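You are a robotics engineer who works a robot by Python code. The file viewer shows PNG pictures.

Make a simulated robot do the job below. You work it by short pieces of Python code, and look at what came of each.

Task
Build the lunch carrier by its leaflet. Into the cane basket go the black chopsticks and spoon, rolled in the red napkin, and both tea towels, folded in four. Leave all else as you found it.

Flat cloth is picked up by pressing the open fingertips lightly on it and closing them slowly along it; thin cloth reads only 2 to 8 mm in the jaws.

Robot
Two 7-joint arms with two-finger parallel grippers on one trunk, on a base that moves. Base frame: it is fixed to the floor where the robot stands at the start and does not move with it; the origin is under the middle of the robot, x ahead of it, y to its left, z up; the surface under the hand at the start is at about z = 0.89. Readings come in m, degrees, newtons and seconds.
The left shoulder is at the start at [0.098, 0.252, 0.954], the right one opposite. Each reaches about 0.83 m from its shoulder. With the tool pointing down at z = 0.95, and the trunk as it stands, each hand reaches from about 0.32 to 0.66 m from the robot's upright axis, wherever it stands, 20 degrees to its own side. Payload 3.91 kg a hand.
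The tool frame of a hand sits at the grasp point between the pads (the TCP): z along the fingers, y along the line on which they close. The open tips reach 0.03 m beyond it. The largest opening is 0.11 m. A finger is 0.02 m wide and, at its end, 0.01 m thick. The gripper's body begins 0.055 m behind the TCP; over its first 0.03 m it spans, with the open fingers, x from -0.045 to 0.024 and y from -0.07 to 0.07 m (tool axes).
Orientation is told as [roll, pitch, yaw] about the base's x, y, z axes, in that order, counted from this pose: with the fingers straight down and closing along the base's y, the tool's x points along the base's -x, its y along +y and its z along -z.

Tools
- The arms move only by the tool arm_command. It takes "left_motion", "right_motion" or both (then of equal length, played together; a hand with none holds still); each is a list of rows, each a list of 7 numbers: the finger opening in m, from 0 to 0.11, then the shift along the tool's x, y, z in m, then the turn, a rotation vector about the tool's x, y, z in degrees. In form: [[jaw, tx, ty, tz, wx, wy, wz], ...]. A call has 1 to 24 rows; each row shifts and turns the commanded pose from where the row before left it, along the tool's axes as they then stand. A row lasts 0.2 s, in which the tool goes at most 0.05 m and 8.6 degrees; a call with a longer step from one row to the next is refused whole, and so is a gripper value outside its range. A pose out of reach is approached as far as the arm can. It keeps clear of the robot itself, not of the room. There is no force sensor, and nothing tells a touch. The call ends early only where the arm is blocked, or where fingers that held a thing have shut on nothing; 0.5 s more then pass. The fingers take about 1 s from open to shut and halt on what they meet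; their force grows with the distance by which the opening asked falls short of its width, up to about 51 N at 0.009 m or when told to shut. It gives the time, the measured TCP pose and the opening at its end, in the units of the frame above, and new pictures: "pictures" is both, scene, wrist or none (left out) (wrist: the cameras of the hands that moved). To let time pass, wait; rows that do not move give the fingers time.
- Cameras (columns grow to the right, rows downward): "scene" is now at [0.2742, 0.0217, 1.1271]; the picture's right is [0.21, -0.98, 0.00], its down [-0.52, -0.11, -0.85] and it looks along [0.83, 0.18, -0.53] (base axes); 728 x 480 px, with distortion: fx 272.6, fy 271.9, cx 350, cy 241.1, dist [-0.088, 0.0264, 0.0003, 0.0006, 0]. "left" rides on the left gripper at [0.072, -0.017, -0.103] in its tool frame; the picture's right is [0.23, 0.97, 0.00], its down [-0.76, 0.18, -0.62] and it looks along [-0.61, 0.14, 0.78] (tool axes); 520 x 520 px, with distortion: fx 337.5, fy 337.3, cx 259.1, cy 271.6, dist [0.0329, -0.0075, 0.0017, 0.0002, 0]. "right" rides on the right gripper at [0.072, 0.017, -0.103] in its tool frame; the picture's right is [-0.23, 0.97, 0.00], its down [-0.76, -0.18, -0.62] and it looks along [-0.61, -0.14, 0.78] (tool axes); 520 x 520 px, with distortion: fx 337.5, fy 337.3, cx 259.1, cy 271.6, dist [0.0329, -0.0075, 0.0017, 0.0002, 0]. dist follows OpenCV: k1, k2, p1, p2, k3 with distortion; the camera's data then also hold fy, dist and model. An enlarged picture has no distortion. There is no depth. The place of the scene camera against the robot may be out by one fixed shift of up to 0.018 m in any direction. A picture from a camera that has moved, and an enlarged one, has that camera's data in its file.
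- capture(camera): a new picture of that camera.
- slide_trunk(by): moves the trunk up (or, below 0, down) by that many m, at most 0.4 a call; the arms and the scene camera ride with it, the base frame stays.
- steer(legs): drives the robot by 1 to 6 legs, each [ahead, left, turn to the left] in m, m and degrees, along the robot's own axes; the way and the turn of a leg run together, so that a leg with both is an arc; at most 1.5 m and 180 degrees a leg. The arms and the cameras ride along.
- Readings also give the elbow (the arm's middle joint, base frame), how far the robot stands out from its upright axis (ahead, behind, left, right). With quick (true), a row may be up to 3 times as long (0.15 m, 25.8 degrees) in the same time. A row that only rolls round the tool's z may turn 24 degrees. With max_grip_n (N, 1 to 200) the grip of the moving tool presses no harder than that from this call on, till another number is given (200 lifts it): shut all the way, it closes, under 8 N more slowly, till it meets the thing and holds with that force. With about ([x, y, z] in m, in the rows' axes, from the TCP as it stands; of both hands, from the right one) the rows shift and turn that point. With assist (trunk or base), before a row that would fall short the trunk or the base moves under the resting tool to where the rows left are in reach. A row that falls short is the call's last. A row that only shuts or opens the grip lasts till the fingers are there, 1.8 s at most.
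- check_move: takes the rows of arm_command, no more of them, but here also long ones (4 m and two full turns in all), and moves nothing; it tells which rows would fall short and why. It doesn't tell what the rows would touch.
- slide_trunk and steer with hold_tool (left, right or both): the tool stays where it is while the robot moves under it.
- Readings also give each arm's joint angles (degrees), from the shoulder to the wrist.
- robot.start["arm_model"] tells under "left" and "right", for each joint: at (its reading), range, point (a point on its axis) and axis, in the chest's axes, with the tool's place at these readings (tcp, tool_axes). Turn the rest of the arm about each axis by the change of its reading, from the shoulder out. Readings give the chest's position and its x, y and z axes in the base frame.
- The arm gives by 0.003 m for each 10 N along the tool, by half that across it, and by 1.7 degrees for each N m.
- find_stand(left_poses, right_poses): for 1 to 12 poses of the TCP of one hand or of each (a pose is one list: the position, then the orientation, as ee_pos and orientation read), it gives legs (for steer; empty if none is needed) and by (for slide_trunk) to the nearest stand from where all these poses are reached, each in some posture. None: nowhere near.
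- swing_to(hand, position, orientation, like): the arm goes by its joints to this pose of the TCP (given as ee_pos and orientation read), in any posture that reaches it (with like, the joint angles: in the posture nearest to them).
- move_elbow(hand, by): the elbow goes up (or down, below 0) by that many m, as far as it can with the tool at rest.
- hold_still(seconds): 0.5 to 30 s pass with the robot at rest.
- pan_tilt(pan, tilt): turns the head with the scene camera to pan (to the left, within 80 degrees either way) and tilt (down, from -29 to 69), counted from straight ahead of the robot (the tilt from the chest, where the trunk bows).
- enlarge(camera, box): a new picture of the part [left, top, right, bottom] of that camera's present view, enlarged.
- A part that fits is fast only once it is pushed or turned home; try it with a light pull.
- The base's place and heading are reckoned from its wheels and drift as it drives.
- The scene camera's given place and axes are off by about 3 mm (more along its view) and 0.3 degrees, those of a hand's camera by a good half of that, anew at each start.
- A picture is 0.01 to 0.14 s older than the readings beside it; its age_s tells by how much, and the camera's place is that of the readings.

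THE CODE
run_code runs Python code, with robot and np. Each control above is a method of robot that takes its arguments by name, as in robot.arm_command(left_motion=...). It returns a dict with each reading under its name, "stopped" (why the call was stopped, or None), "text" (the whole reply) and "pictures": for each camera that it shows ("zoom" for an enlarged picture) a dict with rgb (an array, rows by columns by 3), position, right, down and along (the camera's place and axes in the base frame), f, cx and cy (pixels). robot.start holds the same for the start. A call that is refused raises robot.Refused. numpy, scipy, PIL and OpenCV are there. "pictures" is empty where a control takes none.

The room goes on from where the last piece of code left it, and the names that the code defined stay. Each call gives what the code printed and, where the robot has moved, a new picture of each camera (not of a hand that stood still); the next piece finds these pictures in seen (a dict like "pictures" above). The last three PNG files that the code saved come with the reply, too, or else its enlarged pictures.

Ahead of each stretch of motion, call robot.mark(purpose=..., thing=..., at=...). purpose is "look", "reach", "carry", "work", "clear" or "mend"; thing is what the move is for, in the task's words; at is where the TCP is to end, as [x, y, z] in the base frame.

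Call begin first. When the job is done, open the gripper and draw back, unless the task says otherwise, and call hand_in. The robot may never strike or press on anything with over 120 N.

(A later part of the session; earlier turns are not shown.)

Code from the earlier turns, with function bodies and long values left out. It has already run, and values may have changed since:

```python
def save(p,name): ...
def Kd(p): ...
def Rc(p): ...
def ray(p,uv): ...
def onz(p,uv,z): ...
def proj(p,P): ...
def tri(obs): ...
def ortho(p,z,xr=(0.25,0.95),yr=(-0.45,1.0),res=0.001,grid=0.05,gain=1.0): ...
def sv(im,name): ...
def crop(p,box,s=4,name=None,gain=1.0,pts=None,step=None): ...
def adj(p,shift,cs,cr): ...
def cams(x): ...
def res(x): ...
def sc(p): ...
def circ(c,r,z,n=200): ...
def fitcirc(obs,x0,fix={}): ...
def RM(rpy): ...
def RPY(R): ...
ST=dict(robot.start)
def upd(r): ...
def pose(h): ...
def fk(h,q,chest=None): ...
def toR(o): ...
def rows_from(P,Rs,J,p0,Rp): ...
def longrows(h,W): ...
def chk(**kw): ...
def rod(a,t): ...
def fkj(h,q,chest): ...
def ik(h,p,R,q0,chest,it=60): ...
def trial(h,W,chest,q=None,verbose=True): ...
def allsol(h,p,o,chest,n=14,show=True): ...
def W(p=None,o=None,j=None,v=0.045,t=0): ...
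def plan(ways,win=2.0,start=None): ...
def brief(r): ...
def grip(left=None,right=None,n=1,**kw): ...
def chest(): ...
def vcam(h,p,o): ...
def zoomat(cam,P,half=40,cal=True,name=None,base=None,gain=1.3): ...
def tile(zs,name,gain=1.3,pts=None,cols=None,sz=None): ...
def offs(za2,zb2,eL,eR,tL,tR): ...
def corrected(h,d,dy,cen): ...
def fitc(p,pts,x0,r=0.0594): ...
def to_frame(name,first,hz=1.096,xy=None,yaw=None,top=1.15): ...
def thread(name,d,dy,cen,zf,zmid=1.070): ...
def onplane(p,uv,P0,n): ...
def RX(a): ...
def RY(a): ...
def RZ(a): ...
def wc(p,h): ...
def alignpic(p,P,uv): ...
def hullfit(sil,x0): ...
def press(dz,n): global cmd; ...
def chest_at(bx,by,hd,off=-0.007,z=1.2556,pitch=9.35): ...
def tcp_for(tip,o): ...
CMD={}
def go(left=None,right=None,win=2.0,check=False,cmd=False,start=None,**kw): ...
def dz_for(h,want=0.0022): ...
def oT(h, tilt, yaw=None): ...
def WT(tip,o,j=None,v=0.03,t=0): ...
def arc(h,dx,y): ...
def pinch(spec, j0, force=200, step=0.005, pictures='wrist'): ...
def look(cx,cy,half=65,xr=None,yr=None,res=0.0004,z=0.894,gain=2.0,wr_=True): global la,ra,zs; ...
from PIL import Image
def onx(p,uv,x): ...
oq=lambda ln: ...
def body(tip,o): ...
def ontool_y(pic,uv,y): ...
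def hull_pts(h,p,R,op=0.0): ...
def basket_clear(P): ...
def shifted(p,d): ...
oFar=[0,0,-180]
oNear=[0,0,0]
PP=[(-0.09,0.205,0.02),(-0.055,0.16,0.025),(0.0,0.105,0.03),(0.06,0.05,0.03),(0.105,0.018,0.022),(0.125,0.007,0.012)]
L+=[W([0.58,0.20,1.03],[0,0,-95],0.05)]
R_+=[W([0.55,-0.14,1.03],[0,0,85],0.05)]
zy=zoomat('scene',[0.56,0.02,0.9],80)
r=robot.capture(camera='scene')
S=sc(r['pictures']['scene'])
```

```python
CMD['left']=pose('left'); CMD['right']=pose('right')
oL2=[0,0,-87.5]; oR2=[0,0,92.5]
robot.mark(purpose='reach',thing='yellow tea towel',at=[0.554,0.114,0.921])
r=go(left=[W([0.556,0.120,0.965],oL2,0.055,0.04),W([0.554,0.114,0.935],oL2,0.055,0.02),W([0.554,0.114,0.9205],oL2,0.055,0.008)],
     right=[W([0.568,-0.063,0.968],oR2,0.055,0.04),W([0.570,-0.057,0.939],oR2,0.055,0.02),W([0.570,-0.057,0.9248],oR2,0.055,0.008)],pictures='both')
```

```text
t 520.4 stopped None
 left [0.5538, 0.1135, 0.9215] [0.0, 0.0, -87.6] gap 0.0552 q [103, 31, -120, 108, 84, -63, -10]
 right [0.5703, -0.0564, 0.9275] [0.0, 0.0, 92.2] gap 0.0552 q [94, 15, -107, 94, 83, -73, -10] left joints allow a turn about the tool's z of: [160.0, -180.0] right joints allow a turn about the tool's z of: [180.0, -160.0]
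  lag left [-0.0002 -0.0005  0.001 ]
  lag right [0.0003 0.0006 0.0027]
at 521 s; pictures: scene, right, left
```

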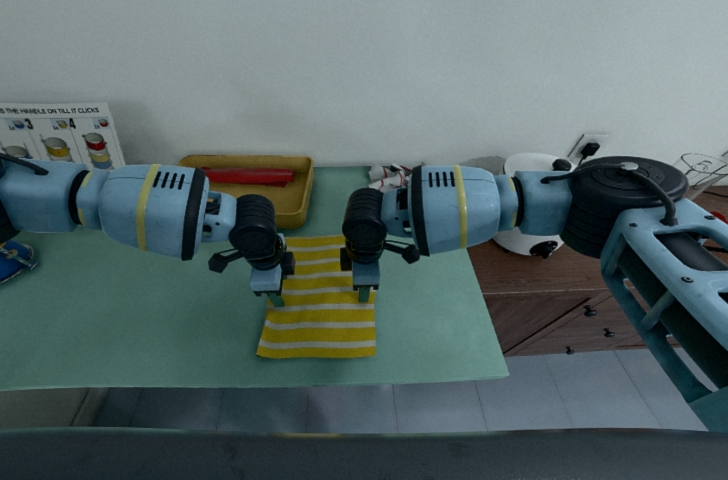

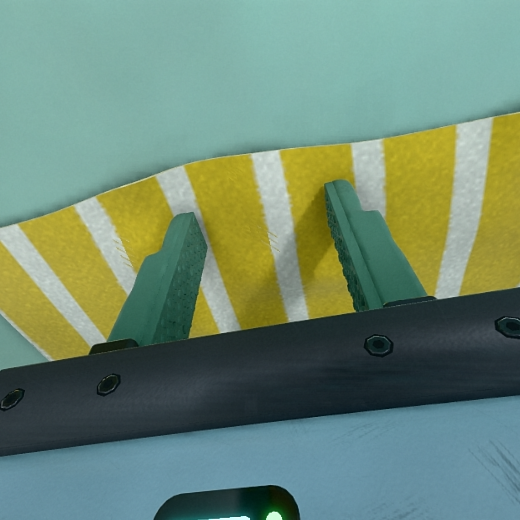

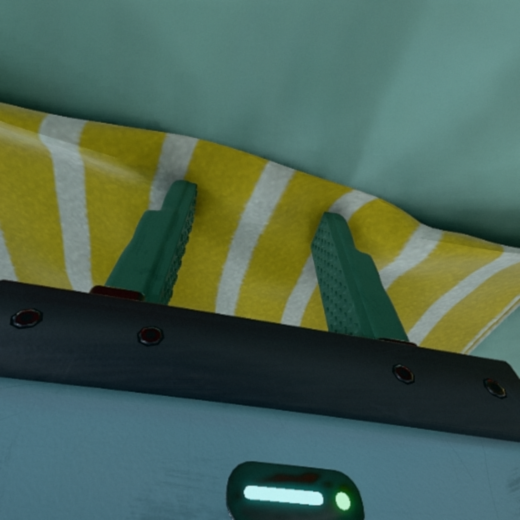

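```python
robot.mark(purpose='work',thing='yellow tea towel',at=[0.554,0.114,0.921])
print(dz_for('left',0.0024),dz_for('right',0.0024))
r=pinch({'left':([0,0,0],-0.0014),'right':([0,0,0],dz_for('right',0.0024))},0.055,step=0.007,pictures='both')
```

```text
-0.001399999999999999 0.00029999999999981387
t 528.5 stopped None
 left [0.5537, 0.1134, 0.922] [-0.3, -0.3, -87.6] gap 0.0073 q [102, 32, -119, 108, 84, -63, -10]
 right [0.5698, -0.0555, 0.9278] [-0.4, -0.1, 92.4] gap 0.006 q [94, 15, -106, 95, 83, -72, -10] left joints allow a turn about the tool's z of: [160.0, -180.0] right joints allow a turn about the tool's z of: [180.0, -160.0]
  lag left [-0.0003 -0.0006  0.0029]
  lag right [-0.0002  0.0015  0.0027]
at 529 s; pictures: scene, right, left
```

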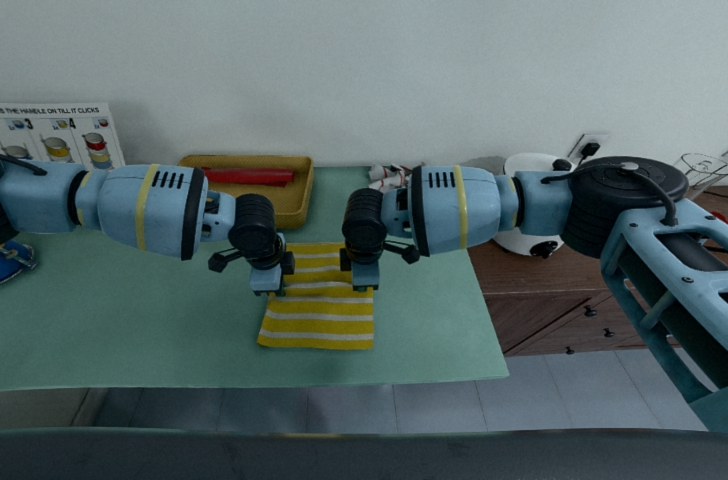

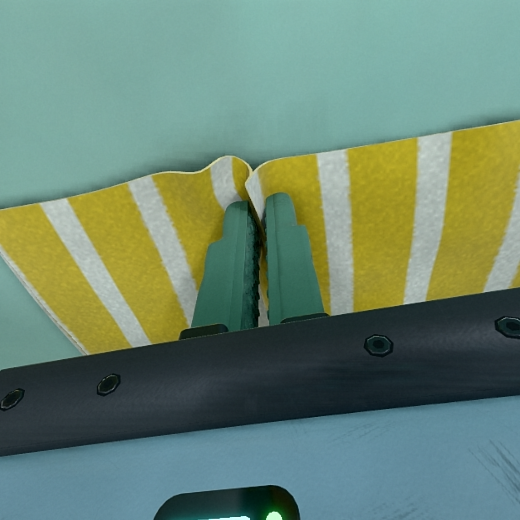

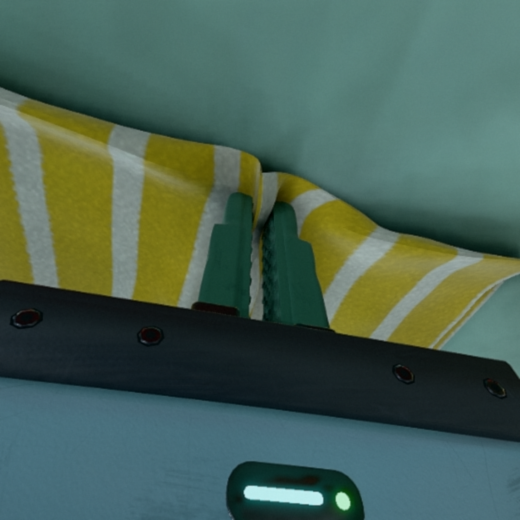

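```python
for bx,by in ((0.196,0.173),(0.21,0.19)):
  ch=chest_at(bx,by,0)
  for tilt in (10,20,30):
    print('base',bx,by,'tilt',tilt)
    for h,y,yaw in (('left',0.305,-92),('right',0.135,88)):
        o=oT(h,tilt,yaw); o0=oT(h,0,yaw)
        Wp=[([0.62,y,1.12],o0),(tcp_for([0.745,y,1.09],oT(h,tilt/2,yaw)).round(3),oT(h,tilt/2,yaw)),(tcp_for([0.76,y,1.02],oT(h,tilt/2,yaw)).round(3),oT(h,tilt/2,yaw)),(tcp_for([0.875,y,0.905],o).round(3),o),(tcp_for([0.89,y,0.905],o).round(3),o),(tcp_for([0.88,y,0.98],o).round(3),o)]
        out=trial(h,Wp,ch,verbose=False)
        print('  ',h,[(round(float(e),3),int(m)) for e,m in out], basket_clear(hull_pts(h,Wp[3][0],o,0.02)))
```

```text
base 0.196 0.173 tilt 10
   left [(0.0, 32), (0.0, 31), (0.0, 35), (0.01, 0), (0.024, 0), (0.004, 13)] (np.float64(0.054), np.float64(0.007))
   right [(0.0, 31), (0.0, 30), (0.0, 31), (0.034, 12), (0.048, 12), (0.027, 12)] (np.float64(0.033), np.float64(0.007))
base 0.196 0.173 tilt 20
   left [(0.0, 32), (0.0, 34), (0.0, 38), (0.0, 31), (0.0, 26), (0.0, 33)] (np.float64(0.039), np.float64(0.003))
   right [(0.0, 31), (0.0, 33), (0.0, 33), (0.001, 8), (0.016, 0), (0.092, 0)] (np.float64(0.025), np.float64(0.003))
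base 0.196 0.173 tilt 30
   left [(0.0, 32), (0.0, 36), (0.0, 40), (0.0, 38), (0.0, 35), (0.0, 40)] (np.float64(0.021), np.float64(-0.001))
   right [(0.0, 31), (0.0, 35), (0.0, 35), (0.0, 23), (0.0, 19), (0.0, 26)] (np.float64(0.023), np.float64(-0.001))
base 0.21 0.19 tilt 10
   left [(0.0, 32), (0.0, 32), (0.0, 35), (0.0, 10), (0.015, 12), (0.0, 23)] (np.float64(0.054), np.float64(0.007))
   right [(0.0, 31), (0.0, 31), (0.0, 35), (0.016, 2), (0.029, 2), (0.01, 2)] (np.float64(0.033), np.float64(0.007))
base 0.21 0.19 tilt 20
   left [(0.0, 32), (0.0, 34), (0.0, 38), (0.0, 32), (0.0, 28), (0.0, 34)] (np.float64(0.039), np.float64(0.003))
   right [(0.0, 31), (0.0, 33), (0.0, 37), (0.0, 22), (0.0, 15), (0.0, 24)] (np.float64(0.025), np.float64(0.003))
base 0.21 0.19 tilt 30
   left [(0.0, 32), (0.0, 36), (0.0, 40), (0.0, 38), (0.0, 36), (0.0, 40)] (np.float64(0.021), np.float64(-0.001))
   right [(0.0, 31), (0.0, 36), (0.0, 39), (0.0, 29), (0.0, 26), (0.0, 31)] (np.float64(0.023), np.float64(-0.001))
at 529 s; pictures: none, as the robot has not moved
```

```python
robot.mark(purpose='carry',thing='yellow tea towel',at=[0.60,0.114,1.135])
r=go(left=[W([0.554,0.114,0.98],oL2,0.0,0.02),W([0.560,0.115,1.06],[0,0,-89],0.0,0.025),W([0.60,0.115,1.135],[0,0,-92],0.0,0.03)],
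     right=[W([0.570,-0.057,0.985],oR2,0.0,0.02),W([0.570,-0.058,1.064],[0,0,91],0.0,0.025),W([0.60,-0.058,1.139],[0,0,88],0.0,0.03)],cmd=True,pictures='both')
```

```text
t 531.5 stopped None
 left [0.5999, 0.1152, 1.136] [-0.1, -0.4, -91.7] gap 0.006 q [122, 33, -107, 102, 108, -82, -27]
 right [0.6006, -0.058, 1.1398] [0.0, -0.3, 88.0] gap 0.0034 q [112, 16, -93, 91, 102, -90, -13] left joints allow a turn about the tool's z of: [140.0, -220.0] right joints allow a turn about the tool's z of: [190.0, -160.0]
  lag left [-0.0001  0.0002  0.001 ]
  lag right [0.0006 0.     0.0008]
at 532 s; pictures: scene, right, left
```

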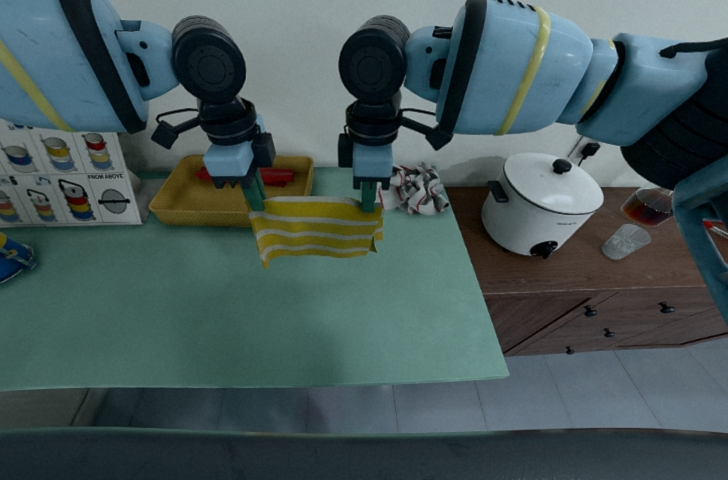

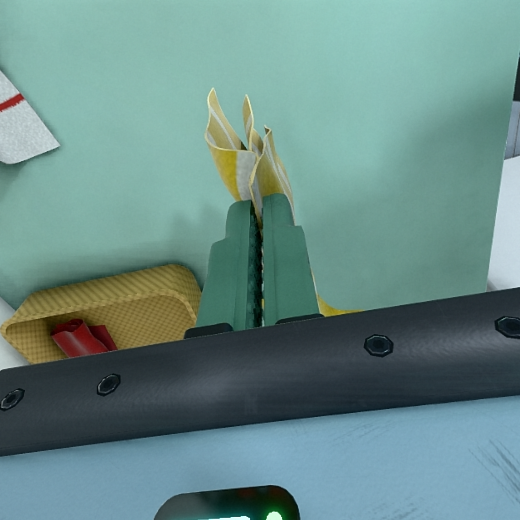

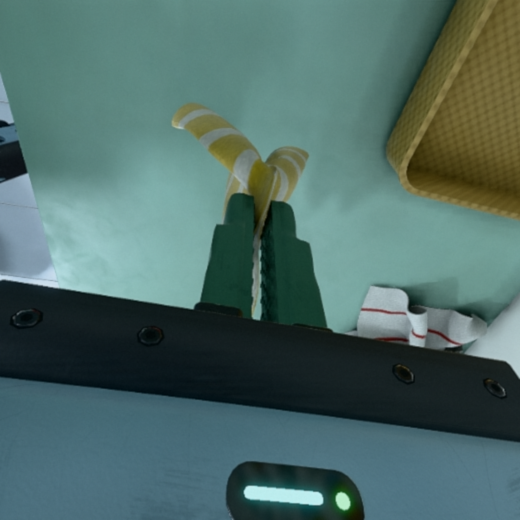

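```python
z1=robot.enlarge(camera='right',box=[170,70,340,240])['pictures']['zoom']
z2=robot.enlarge(camera='scene',box=[230,160,410,290])['pictures']['zoom']
z3=robot.enlarge(camera='left',box=[160,80,330,250])['pictures']['zoom']
for n,z in (('z1',z1),('z2',z2),('z3',z3)): Image.fromarray(z['rgb']).save(n+'.png')
```

```text
at 533 s; pictures: z1.png, z2.png, z3.png
```

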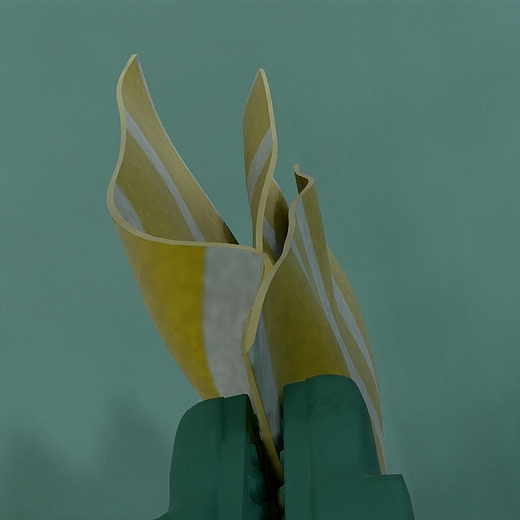

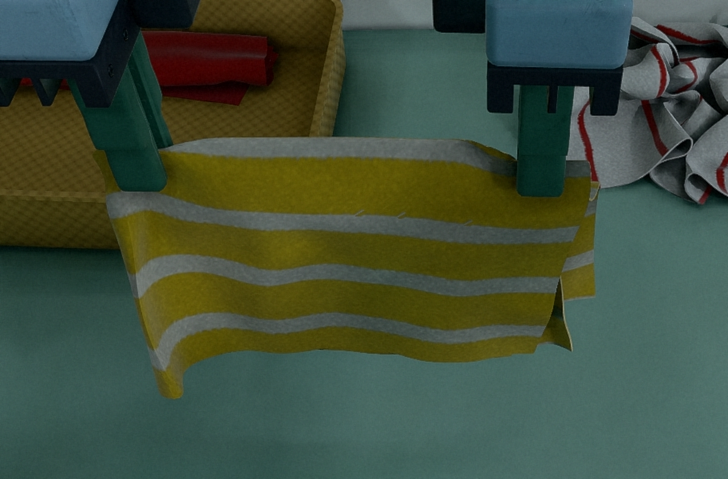

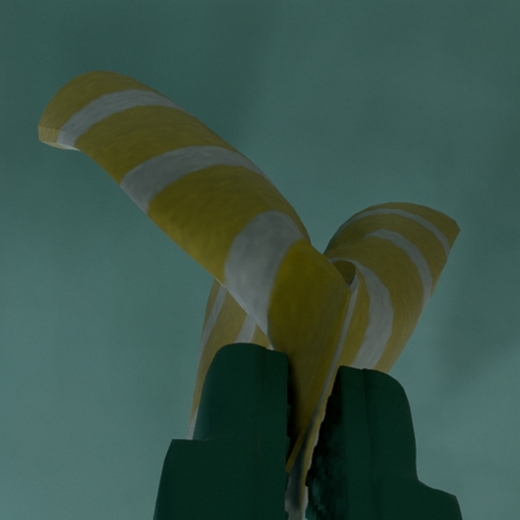

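```python
robot.mark(purpose='carry',thing='yellow tea towel',at=[0.648,0.333,1.136])
r=upd(robot.steer(legs=[[0.049,0.212,0]])); brief(r); print(r['text'][:600])
CMD['left']=pose('left'); CMD['right']=pose('right')
S=sc(r['pictures']['scene'])
Image.fromarray(ortho(S,0.897,xr=(0.6,1.02),yr=(-0.05,0.6),res=0.0006)).save('a_ortho.png')
```

```text
t 535.9 stopped None
 left [0.6475, 0.3331, 1.1349] [0.0, -0.3, -91.9] gap 0.006 q [122, 33, -107, 102, 108, -82, -27]
 right [0.649, 0.1597, 1.1392] [0.0, -0.2, 88.1] gap 0.0034 q [112, 16, -93, 91, 102, -90, -13]
t: 535.9
left_ee_pos: [0.6475, 0.3331, 1.1349]
left_orientation: [0.0, -0.3, -91.9]
left_finger_gap: 0.006
left_joint angles: [121.6, 33.4, -106.8, 102.4, 107.6, -82.1, -27.3]
left_elbow: [0.4911, 0.598, 1.357]
right_ee_pos: [0.649, 0.1597, 1.1392]
right_orientation: [0.0, -0.2, 88.1]
right_finger_gap: 0.0034
right_joint angles: [111.8, 16.4, -93.2, 91.4, 102.2, -89.8, -13.1]
right_elbow: [0.5409, -0.131, 1.3231]
trunk travel left (down, up): [-0.506, 0.009]
robot x, y, heading: [0.2067, 0.1837, 0.4]
stands out: [0.5, 0.28, 0.48, 0.38]
chest position: [0.1992, 0.1845, 1.2561]
chest axes: [[0.9
at 536 s; pictures: scene, right, left, a_ortho.png
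```

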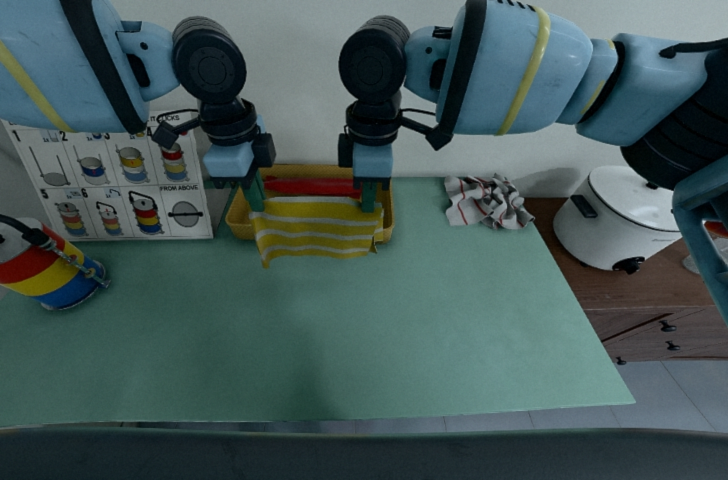

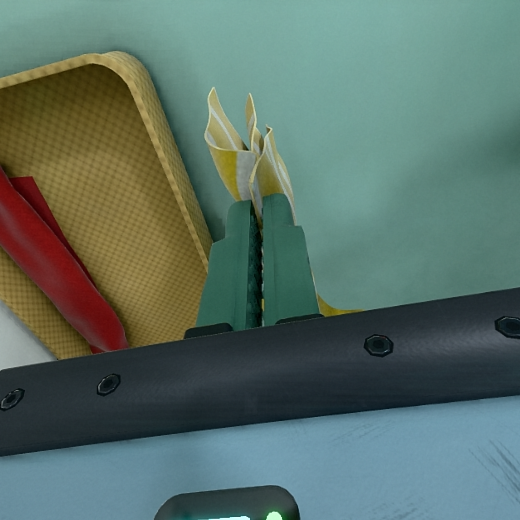

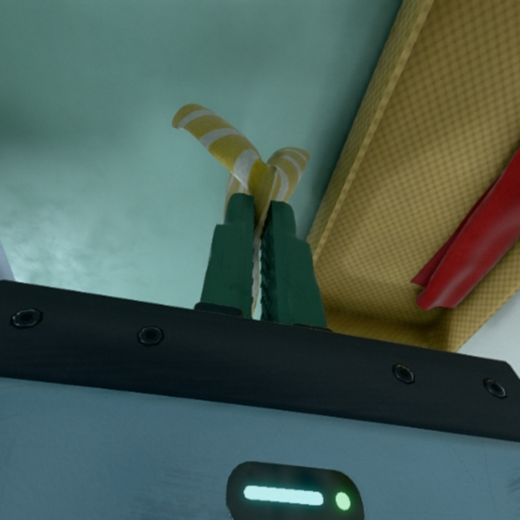

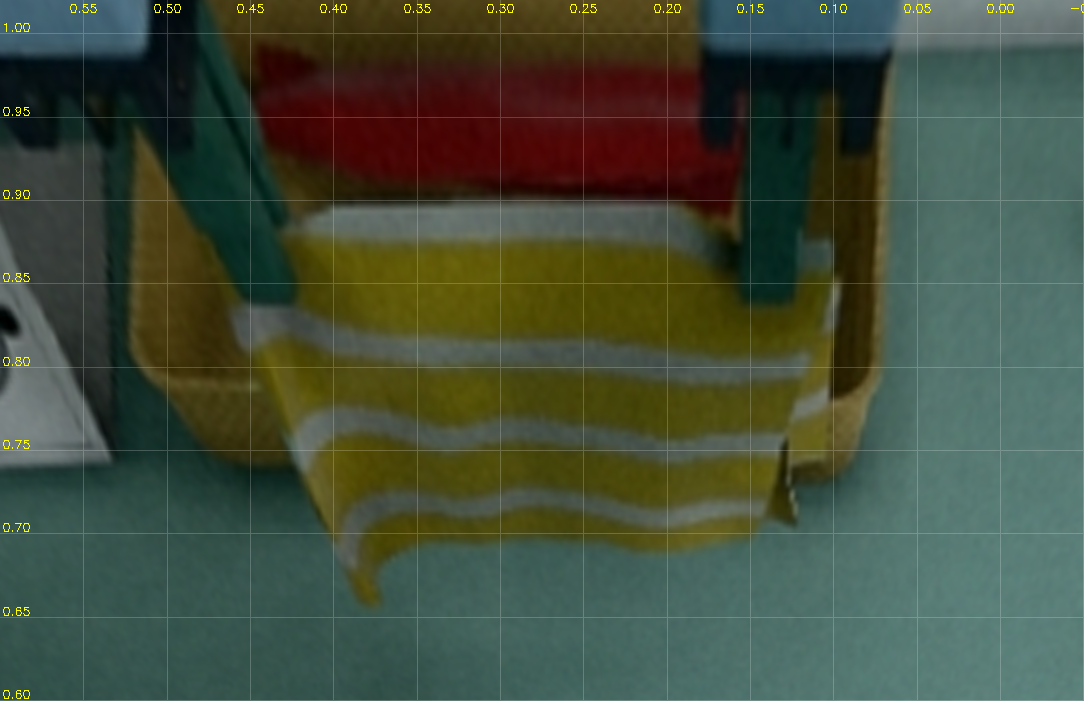

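```python
def laypath(h,y,dx,dz,xe=0.876,ze=0.909,yaw=None):
    yaw=yaw if yaw is not None else (-92 if h=='left' else 88)
    pts=[((0.725,1.065),6,0.03),((0.79,1.005),12,0.022),((0.845,0.95),18,0.018),((xe,ze),20,0.012)]
    return [WT([x+dx,y,z+dz],oT(h,t,yaw),0.0,v) for (x,z),t,v in pts]
Lp=laypath('left',0.330,0.002,0.0); Rp=laypath('right',0.157,0.002,0.004)
go(left=Lp,right=Rp,check=True,cmd=True)
for h,P in (('left',Lp),('right',Rp)):
    print(h,[tuple(map(float,basket_clear(hull_pts(h,np.array(w['p']),toR(w['o']),0.005)))) for w in P])
```

```text
18 rows; every row is in reach
left [(0.11, 0.169), (0.059, 0.107), (0.055, 0.051), (0.042, 0.009)]
right [(0.113, 0.173), (0.066, 0.111), (0.06, 0.055), (0.048, 0.013)]
at 537 s; pictures: scene
```

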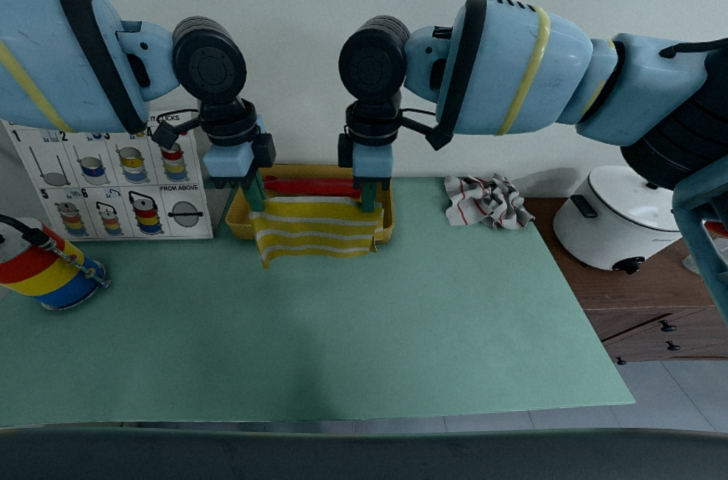

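```python
robot.mark(purpose='carry',thing='yellow tea towel',at=[0.868,0.33,0.937])
r=go(left=Lp,right=Rp,cmd=True,pictures='both')
```

```text
t 540.6 stopped None
 left [0.8675, 0.3294, 0.9381] [20.0, 0.3, -92.0] gap 0.006 q [94, 11, -110, 47, 87, -55, -51]
 right [0.8666, 0.1572, 0.9418] [-19.8, -1.0, 88.0] gap 0.0034 q [89, -8, -100, 25, 81, -61, -49] left joints allow a turn about the tool's z of: [120.0, -220.0] right joints allow a turn about the tool's z of: [220.0, -120.0]
  lag left [-0.0002 -0.0006  0.0009]
  lag right [-0.0011  0.0002  0.0006]
at 541 s; pictures: scene, right, left
```

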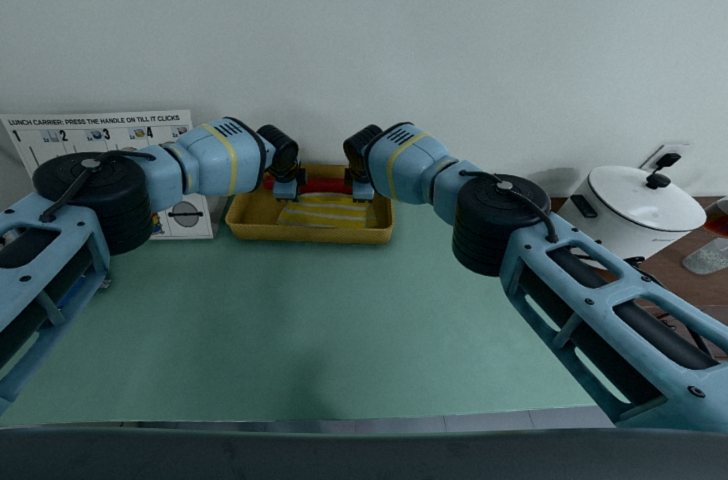

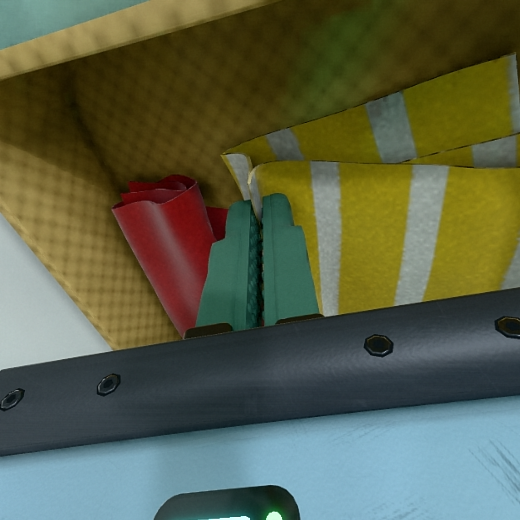

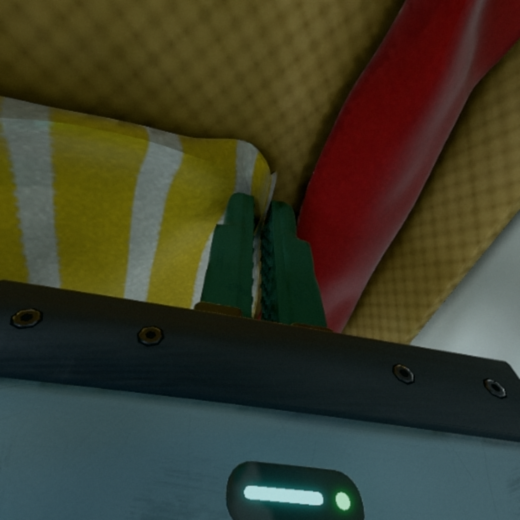

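```python
robot.mark(purpose='clear',thing='yellow tea towel',at=[0.85,0.33,1.01])
def relpath(h,y,dz):
    yaw=-92 if h=='left' else 88
    return [WT([0.879,y,0.910+dz],oT(h,20,yaw),0.024,0.004,t=3),WT([0.892,y,0.928+dz],oT(h,20,yaw),0.024,0.010),WT([0.885,y,0.99+dz],oT(h,20,yaw),0.03,0.025)]
r=go(left=relpath('left',0.330,0),right=relpath('right',0.157,0.004),cmd=True,pictures='both')
```

```text
t 544.0 stopped None
 left [0.875, 0.3297, 1.0184] [20.1, 0.9, -91.9] gap 0.0304 q [101, 12, -109, 50, 90, -62, -52]
 right [0.8741, 0.1564, 1.0221] [-19.9, -0.9, 88.1] gap 0.0304 q [96, -5, -96, 32, 81, -68, -48] left joints allow a turn about the tool's z of: [120.0, -220.0] right joints allow a turn about the tool's z of: [220.0, -120.0]
  lag left [ 0.0003 -0.0003  0.0002]
  lag right [-0.0006 -0.0006 -0.0001]
at 544 s; pictures: scene, right, left
```

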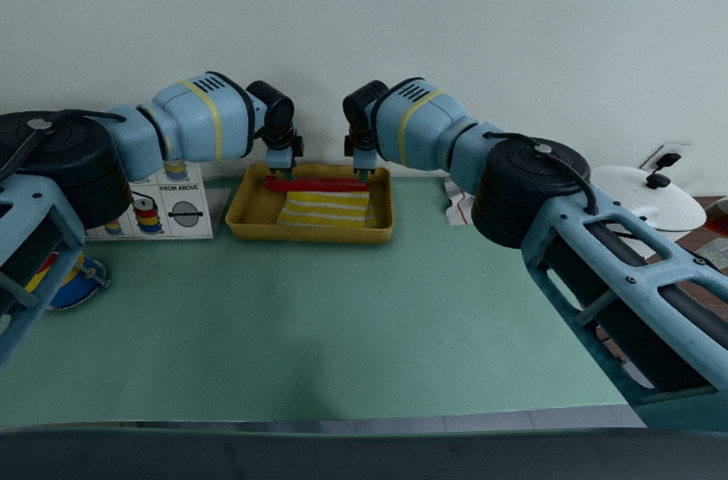

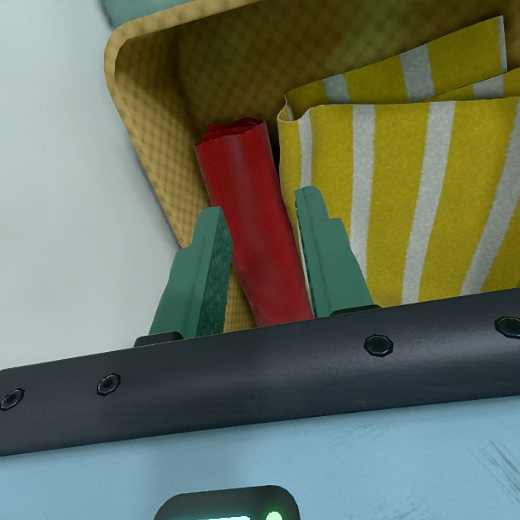

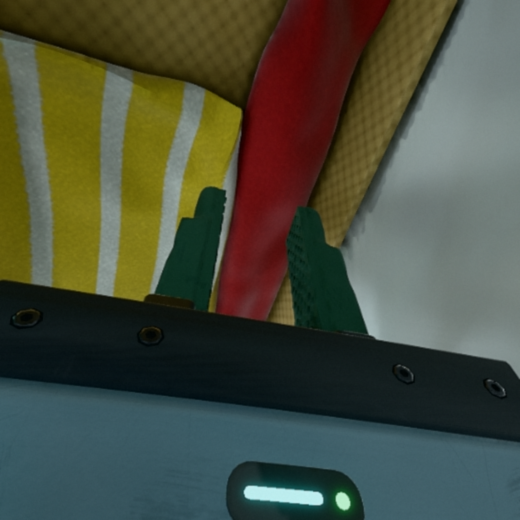

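```python
pr=wc(seen['right'],'right'); pl=wc(seen['left'],'left'); S=sc(seen['scene'])
a=ortho(pr,0.902,xr=(0.72,0.98),yr=(0.07,0.45),res=0.0006,gain=1.3)
b=ortho(pl,0.902,xr=(0.72,0.98),yr=(0.07,0.45),res=0.0006,gain=1.5)
Image.fromarray(np.hstack([b,a])).save('a_w.png')
z=robot.enlarge(camera='scene',box=[220,150,400,260])['pictures']['zoom']; Image.fromarray(np.clip(z['rgb']*1.5,0,255).astype(np.uint8)).save('z1.png')
```

```text
at 544 s; pictures: a_w.png, z1.png
```

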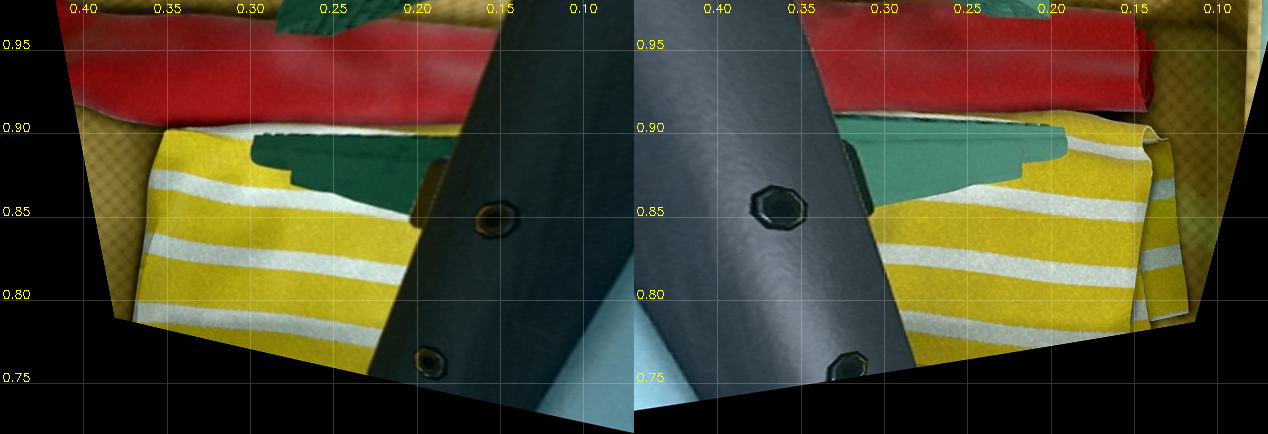

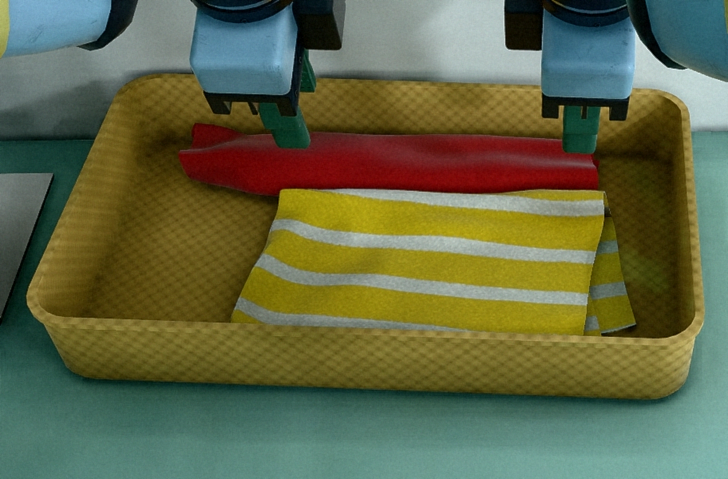

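```python
robot.mark(purpose='clear',thing='yellow tea towel',at=[0.77,0.10,1.05])
r=go(left=[W([0.76,0.37,1.06],[0,0,-90],0.045,0.04)],right=[W([0.775,0.105,1.05],[0,0,90],0.045,0.04)],cmd=True,pictures='both')
pr=wc(r['pictures']['right'],'right'); pl=wc(r['pictures']['left'],'left')
a=ortho(pr,0.900,xr=(0.70,0.98),yr=(0.07,0.45),res=0.0006,gain=1.3)
b=ortho(pl,0.902,xr=(0.70,0.98),yr=(0.07,0.45),res=0.0006,gain=1.5)
Image.fromarray(np.hstack([b,a])).save('a_w.png')
```

```text
t 545.7 stopped None
 left [0.7598, 0.3702, 1.0594] [0.0, 0.2, -89.7] gap 0.0444 q [110, 26, -109, 74, 103, -80, -45]
 right [0.7747, 0.1051, 1.0503] [0.1, 0.0, 89.9] gap 0.0454 q [100, 13, -94, 62, 92, -87, -40] left joints allow a turn about the tool's z of: [120.0, -230.0] right joints allow a turn about the tool's z of: [210.0, -130.0]
  lag left [-0.0002  0.0002 -0.0006]
  lag right [-0.0003  0.0001  0.0003]
at 546 s; pictures: scene, right, left, a_w.png
```

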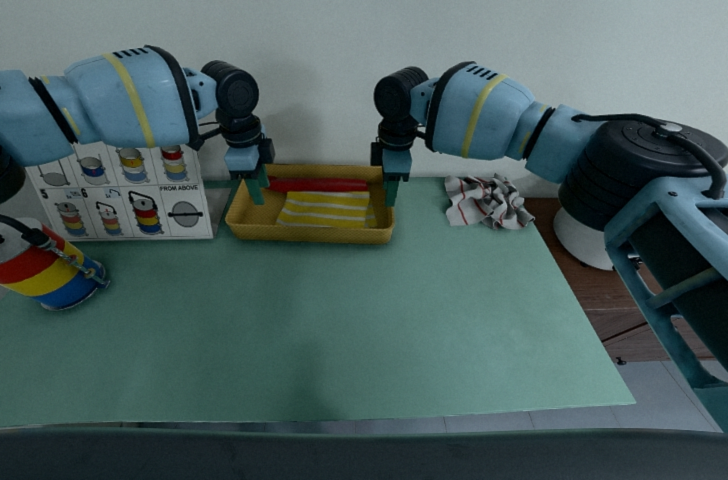

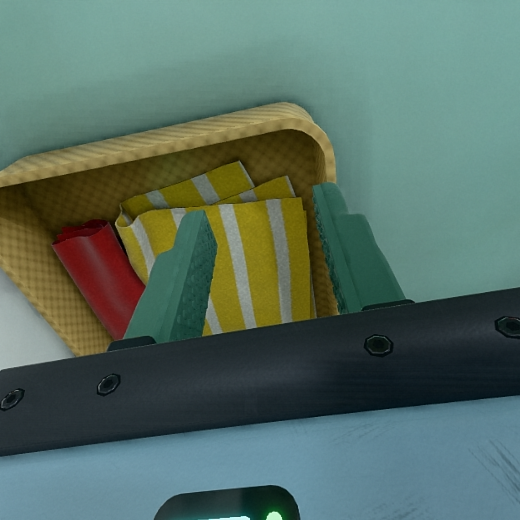

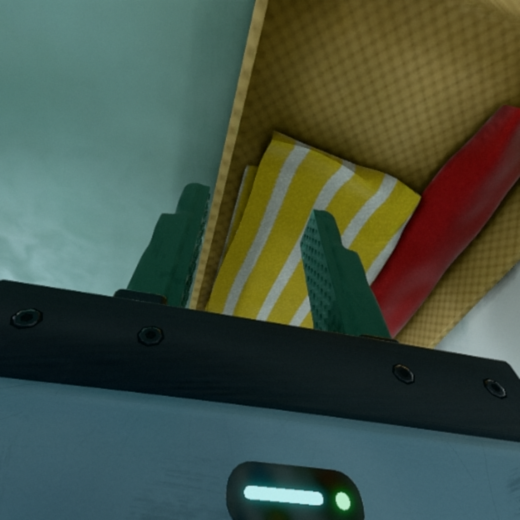

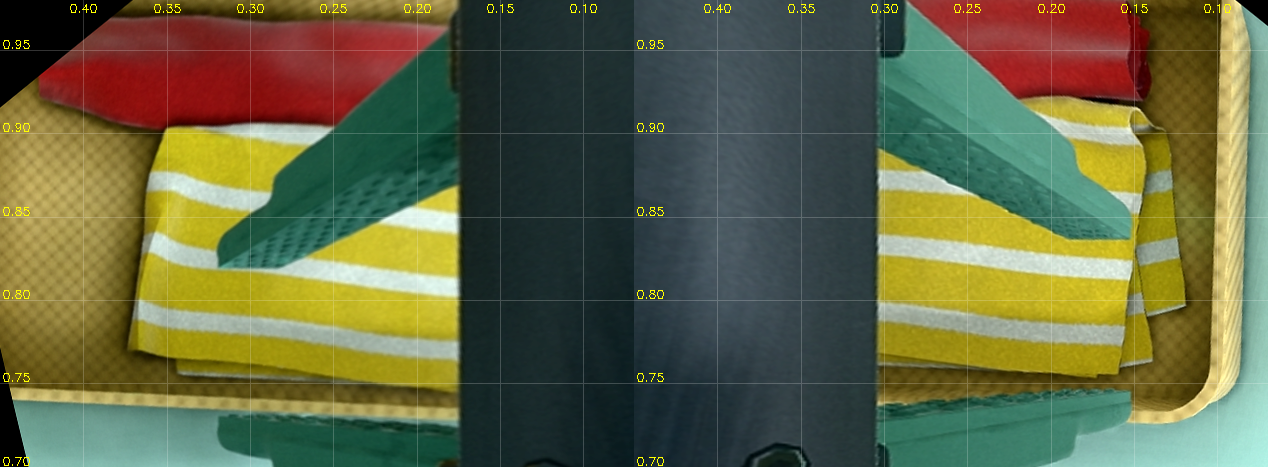

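```python
z=robot.enlarge(camera='scene',box=[430,160,550,240])['pictures']['zoom']; Image.fromarray(np.clip(z['rgb']*1.4,0,255).astype(np.uint8)).save('z1.png')
Z=sc(z)
Image.fromarray(ortho(Z,0.892,xr=(0.74,1.04),yr=(-0.36,-0.03),res=0.0004,gain=1.4)).save('z2.png')
z=robot.enlarge(camera='right',box=[100,130,340,370])['pictures']['zoom']; Image.fromarray(np.clip(z['rgb']*1.2,0,255).astype(np.uint8)).save('z3.png')
```

```text
at 546 s; pictures: z1.png, z2.png, z3.png
```

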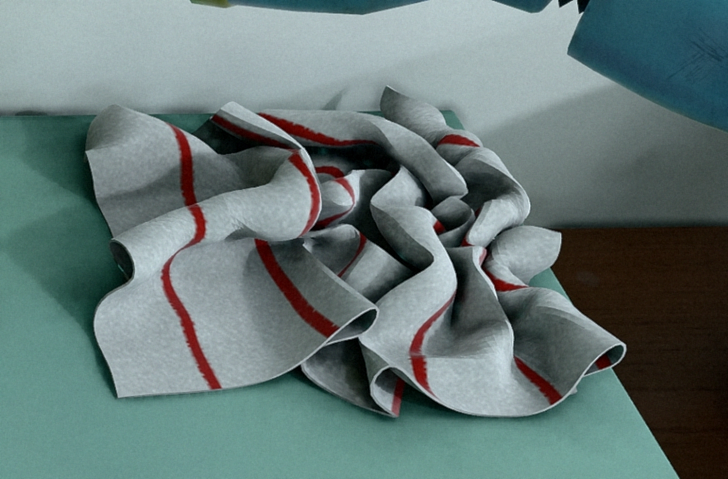

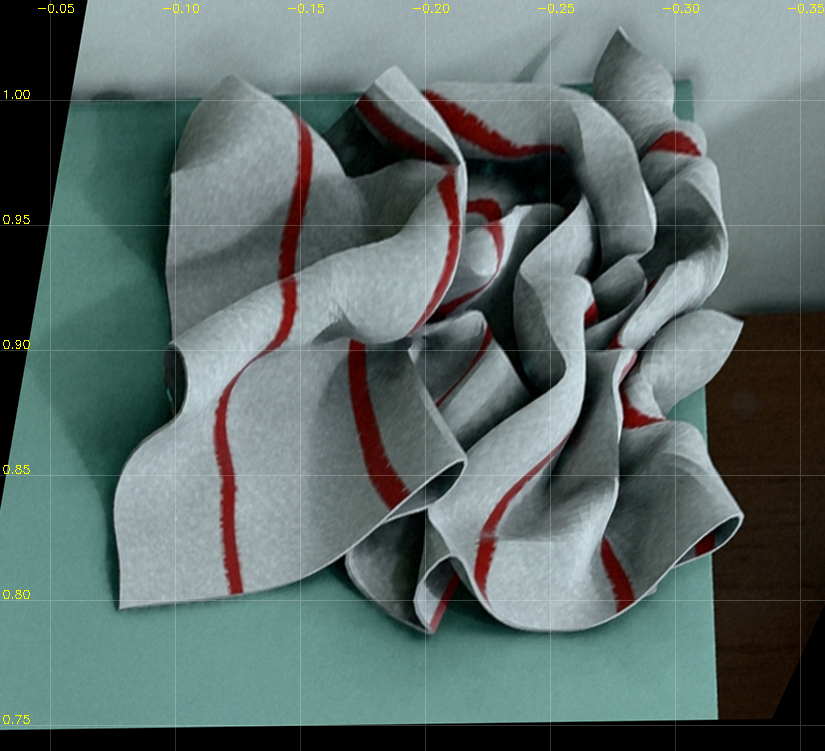

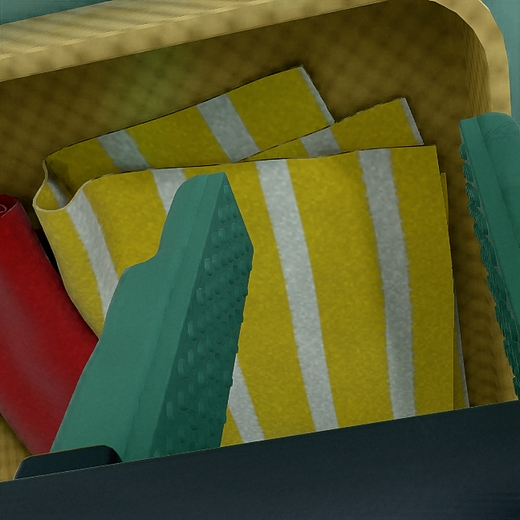

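```python
oC=[0,0,45]
Rp=[W([0.80,0.02,1.04],[0,0,70],0.045,0.04),W([0.832,-0.098,0.975],oC,0.045,0.035),W([0.833,-0.104,0.94],oC,0.045,0.02),W([0.833,-0.104,0.9234],oC,0.045,0.008)]
go(right=Rp,check=True,cmd=True)
ch=chest_at(0.105,0.184,0.4)
print('drag'); trial('right',[([0.60,-0.08,0.94],[0,0,60]),([0.52,-0.04,0.94],[0,0,70]),([0.45,0.05,0.94],[0,0,65]),([0.435,0.18,0.94],[0,0,55]),([0.435,0.30,0.935],[0,0,45])],ch)
print('fold R far'); trial('right',[([0.55,0.15,1.05],[0,0,110]),([0.685,0.09,0.93],[0,0,180]),([0.685,0.05,1.15],[0,0,180]),([0.685,0.22,0.93],[0,0,180])],ch)
print('fold L near'); trial('left',[([0.5,0.3,1.05],[0,0,-50]),([0.43,0.09,0.93],[0,0,0]),([0.43,0.05,1.15],[0,0,0]),([0.43,0.22,0.93],[0,0,0])],ch)
```

```text
13 rows; every row is in reach
drag
   [0.6, -0.08, 0.94] [0, 0, 60] err 0.000 marg 39 j6 [ 91.  44. -98.  90.  84. -76. -13.] elbow [ 0.38 -0.28  1.21]
   [0.52, -0.04, 0.94] [0, 0, 70] err 0.000 marg 35 j4 [  90.   48. -100.  109.   79.  -76.   -6.] elbow [ 0.36 -0.29  1.21]
   [0.45, 0.05, 0.94] [0, 0, 65] err 0.000 marg 24 j4 [  90.   38. -103.  120.   74.  -78.   21.] elbow [ 0.4  -0.25  1.2 ]
   [0.435, 0.18, 0.94] [0, 0, 55] err 0.000 marg 35 j4 [  91.   15. -103.  109.   77.  -79.   42.] elbow [ 0.44 -0.12  1.2 ]
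   [0.435, 0.3, 0.935] [0, 0, 45] err 0.000 marg 17 j2 [  88.   -6. -100.   88.   78.  -81.   51.] elbow [ 0.44 -0.    1.18]
fold R far
   [0.55, 0.15, 1.05] [0, 0, 110] err 0.000 marg 33 j6 [ 105.   17. -100.   93.   95.  -82.  -34.] elbow [ 0.45 -0.14  1.28]
   [0.685, 0.09, 0.93] [0, 0, 180] err 0.000 marg 33 j2 [  90.   10.  -98.   52.   88.  -77. -137.] elbow [ 0.45 -0.09  1.19]
   [0.685, 0.05, 1.15] [0, 0, 180] err 0.000 marg 23 j6 [ 113.   17. -100.   60.  104.  -92. -138.] elbow [ 0.44 -0.14  1.32]
   [0.685, 0.22, 0.93] [0, 0, 180] err 0.016 marg 5 j2 [  87.  -18.  -95.   16.   88.  -78. -145.] elbow [0.4  0.09 1.18]
fold L near
   [0.5, 0.3, 1.05] [0, 0, -50] err 0.000 marg 32 j4 [ 111.   32. -106.  112.   96.  -77.   28.] elbow [0.41 0.59 1.3 ]
   [0.43, 0.09, 0.93] [0, 0, 0] err 0.000 marg 20 j2 [  89.   -3. -103.   93.   79.  -78.   98.] elbow [0.44 0.39 1.19]
   [0.43, 0.05, 1.15] [0, 0, 0] err 0.000 marg 14 j2 [119.  -9. -93.  87. 109. -85.  94.] elbow [0.42 0.36 1.36]
   [0.43, 0.22, 0.93] [0, 0, 0] err 0.000 marg 31 j4 [  94.   18. -108.  113.   77.  -74.   97.] elbow [0.44 0.51 1.21]
at 546 s; pictures: scene
```

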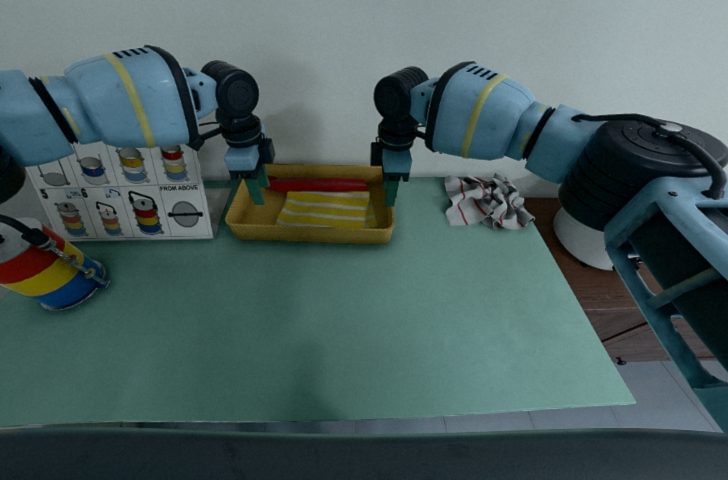

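```python
robot.mark(purpose='reach',thing='white tea towel',at=[0.833,-0.104,0.925])
r=go(right=Rp,cmd=True,pictures='both')
```

```text
t 548.5 stopped None
 left [0.7592, 0.3698, 1.06] [0.0, 0.3, -89.8] gap 0.0444 q [110, 26, -109, 74, 103, -80, -45]
 right [0.833, -0.1039, 0.9249] [0.0, 0.0, 45.0] gap 0.0454 q [88, 20, -95, 34, 92, -76, -30] right joints allow a turn about the tool's z of: [200.0, -140.0]
  lag right [0.     0.0001 0.0015]
at 548 s; pictures: scene, right
```

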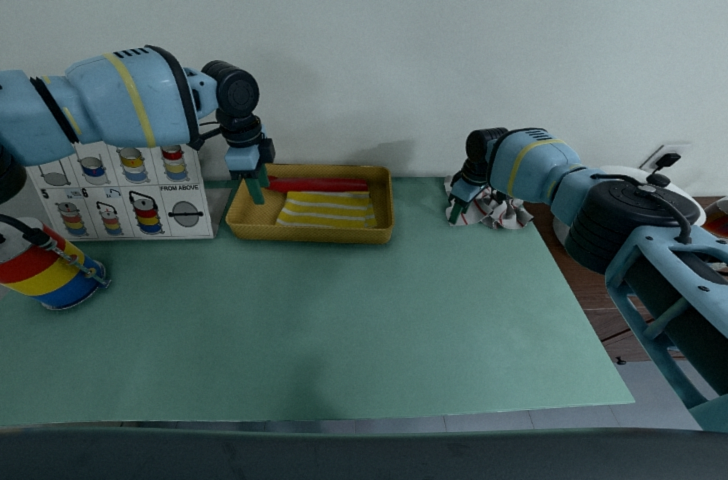

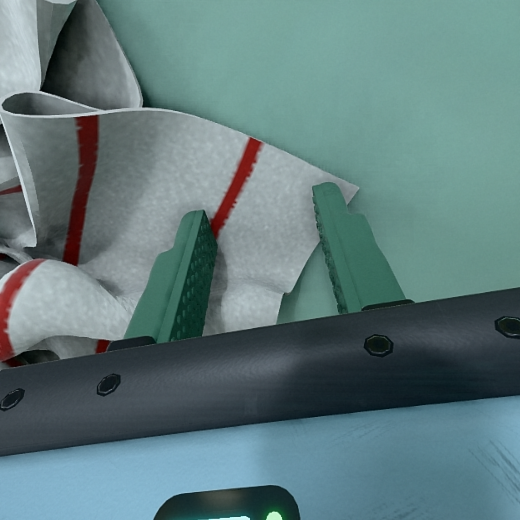

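```python
robot.mark(purpose='work',thing='white tea towel',at=[0.818,-0.089,0.925])
r=pinch({'right':([-0.0145,0.0145,0],dz_for('right',0.0024))},0.045)
```

```text
t 550.5 stopped None
 left [0.7594, 0.3697, 1.0598] [0.0, 0.3, -89.8] gap 0.0444 q [110, 26, -109, 74, 103, -80, -45]
 right [0.819, -0.0897, 0.9254] [0.2, -0.1, 44.9] gap 0.0022 q [88, 24, -96, 44, 90, -76, -23] right joints allow a turn about the tool's z of: [190.0, -140.0]
  lag right [ 0.0005 -0.0002  0.0029]
at 551 s; pictures: scene, right
```

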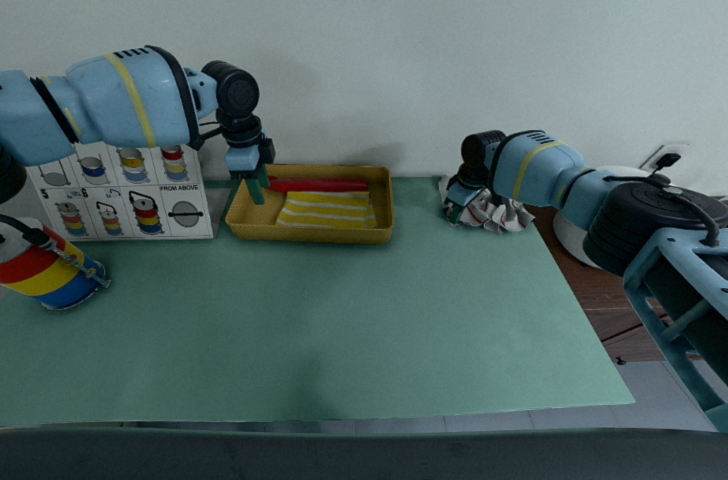

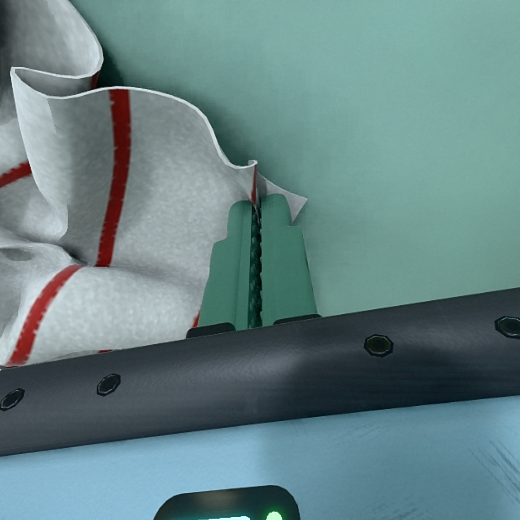

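```python
robot.mark(purpose='work',thing='white tea towel',at=[0.53,-0.03,0.945])
r=go(right=[W([0.795,-0.078,0.942],[0,0,48],0.0,0.02),W([0.615,-0.03,0.945],[0,0,65],0.0,0.035)],cmd=True)
r=upd(robot.steer(legs=[[-0.085,0,0]])); brief(r); print([l for l in r['text'].split('\n') if 'heading' in l])
CMD['left']=pose('left'); CMD['right']=pose('right')
S=sc(r['pictures']['scene'])
Image.fromarray(ortho(S,0.892,xr=(0.35,1.02),yr=(-0.35,0.45),res=0.0008,gain=1.3)).save('a_ortho.png')
```

```text
t 552.7 stopped None
 left [0.7599, 0.3697, 1.0596] [0.0, 0.3, -89.8] gap 0.0444 q [110, 26, -109, 74, 103, -80, -45]
 right [0.6142, -0.0303, 0.9446] [0.0, 0.1, 65.0] gap 0.0022 q [93, 47, -103, 111, 79, -75, 1] right joints allow a turn about the tool's z of: [170.0, -170.0]
  lag right [-0.0008 -0.0003 -0.0004]
t 554.7 stopped None
 left [0.6761, 0.369, 1.0591] [0.0, 0.3, -89.8] gap 0.0444 q [110, 26, -109, 74, 103, -80, -45]
 right [0.5306, -0.0312, 0.9445] [0.1, 0.2, 64.9] gap 0.0022 q [93, 47, -103, 111, 80, -75, 1]
['robot x, y, heading: [0.1249, 0.1795, 0.3]']
at 555 s; pictures: scene, right, left, a_ortho.png
```

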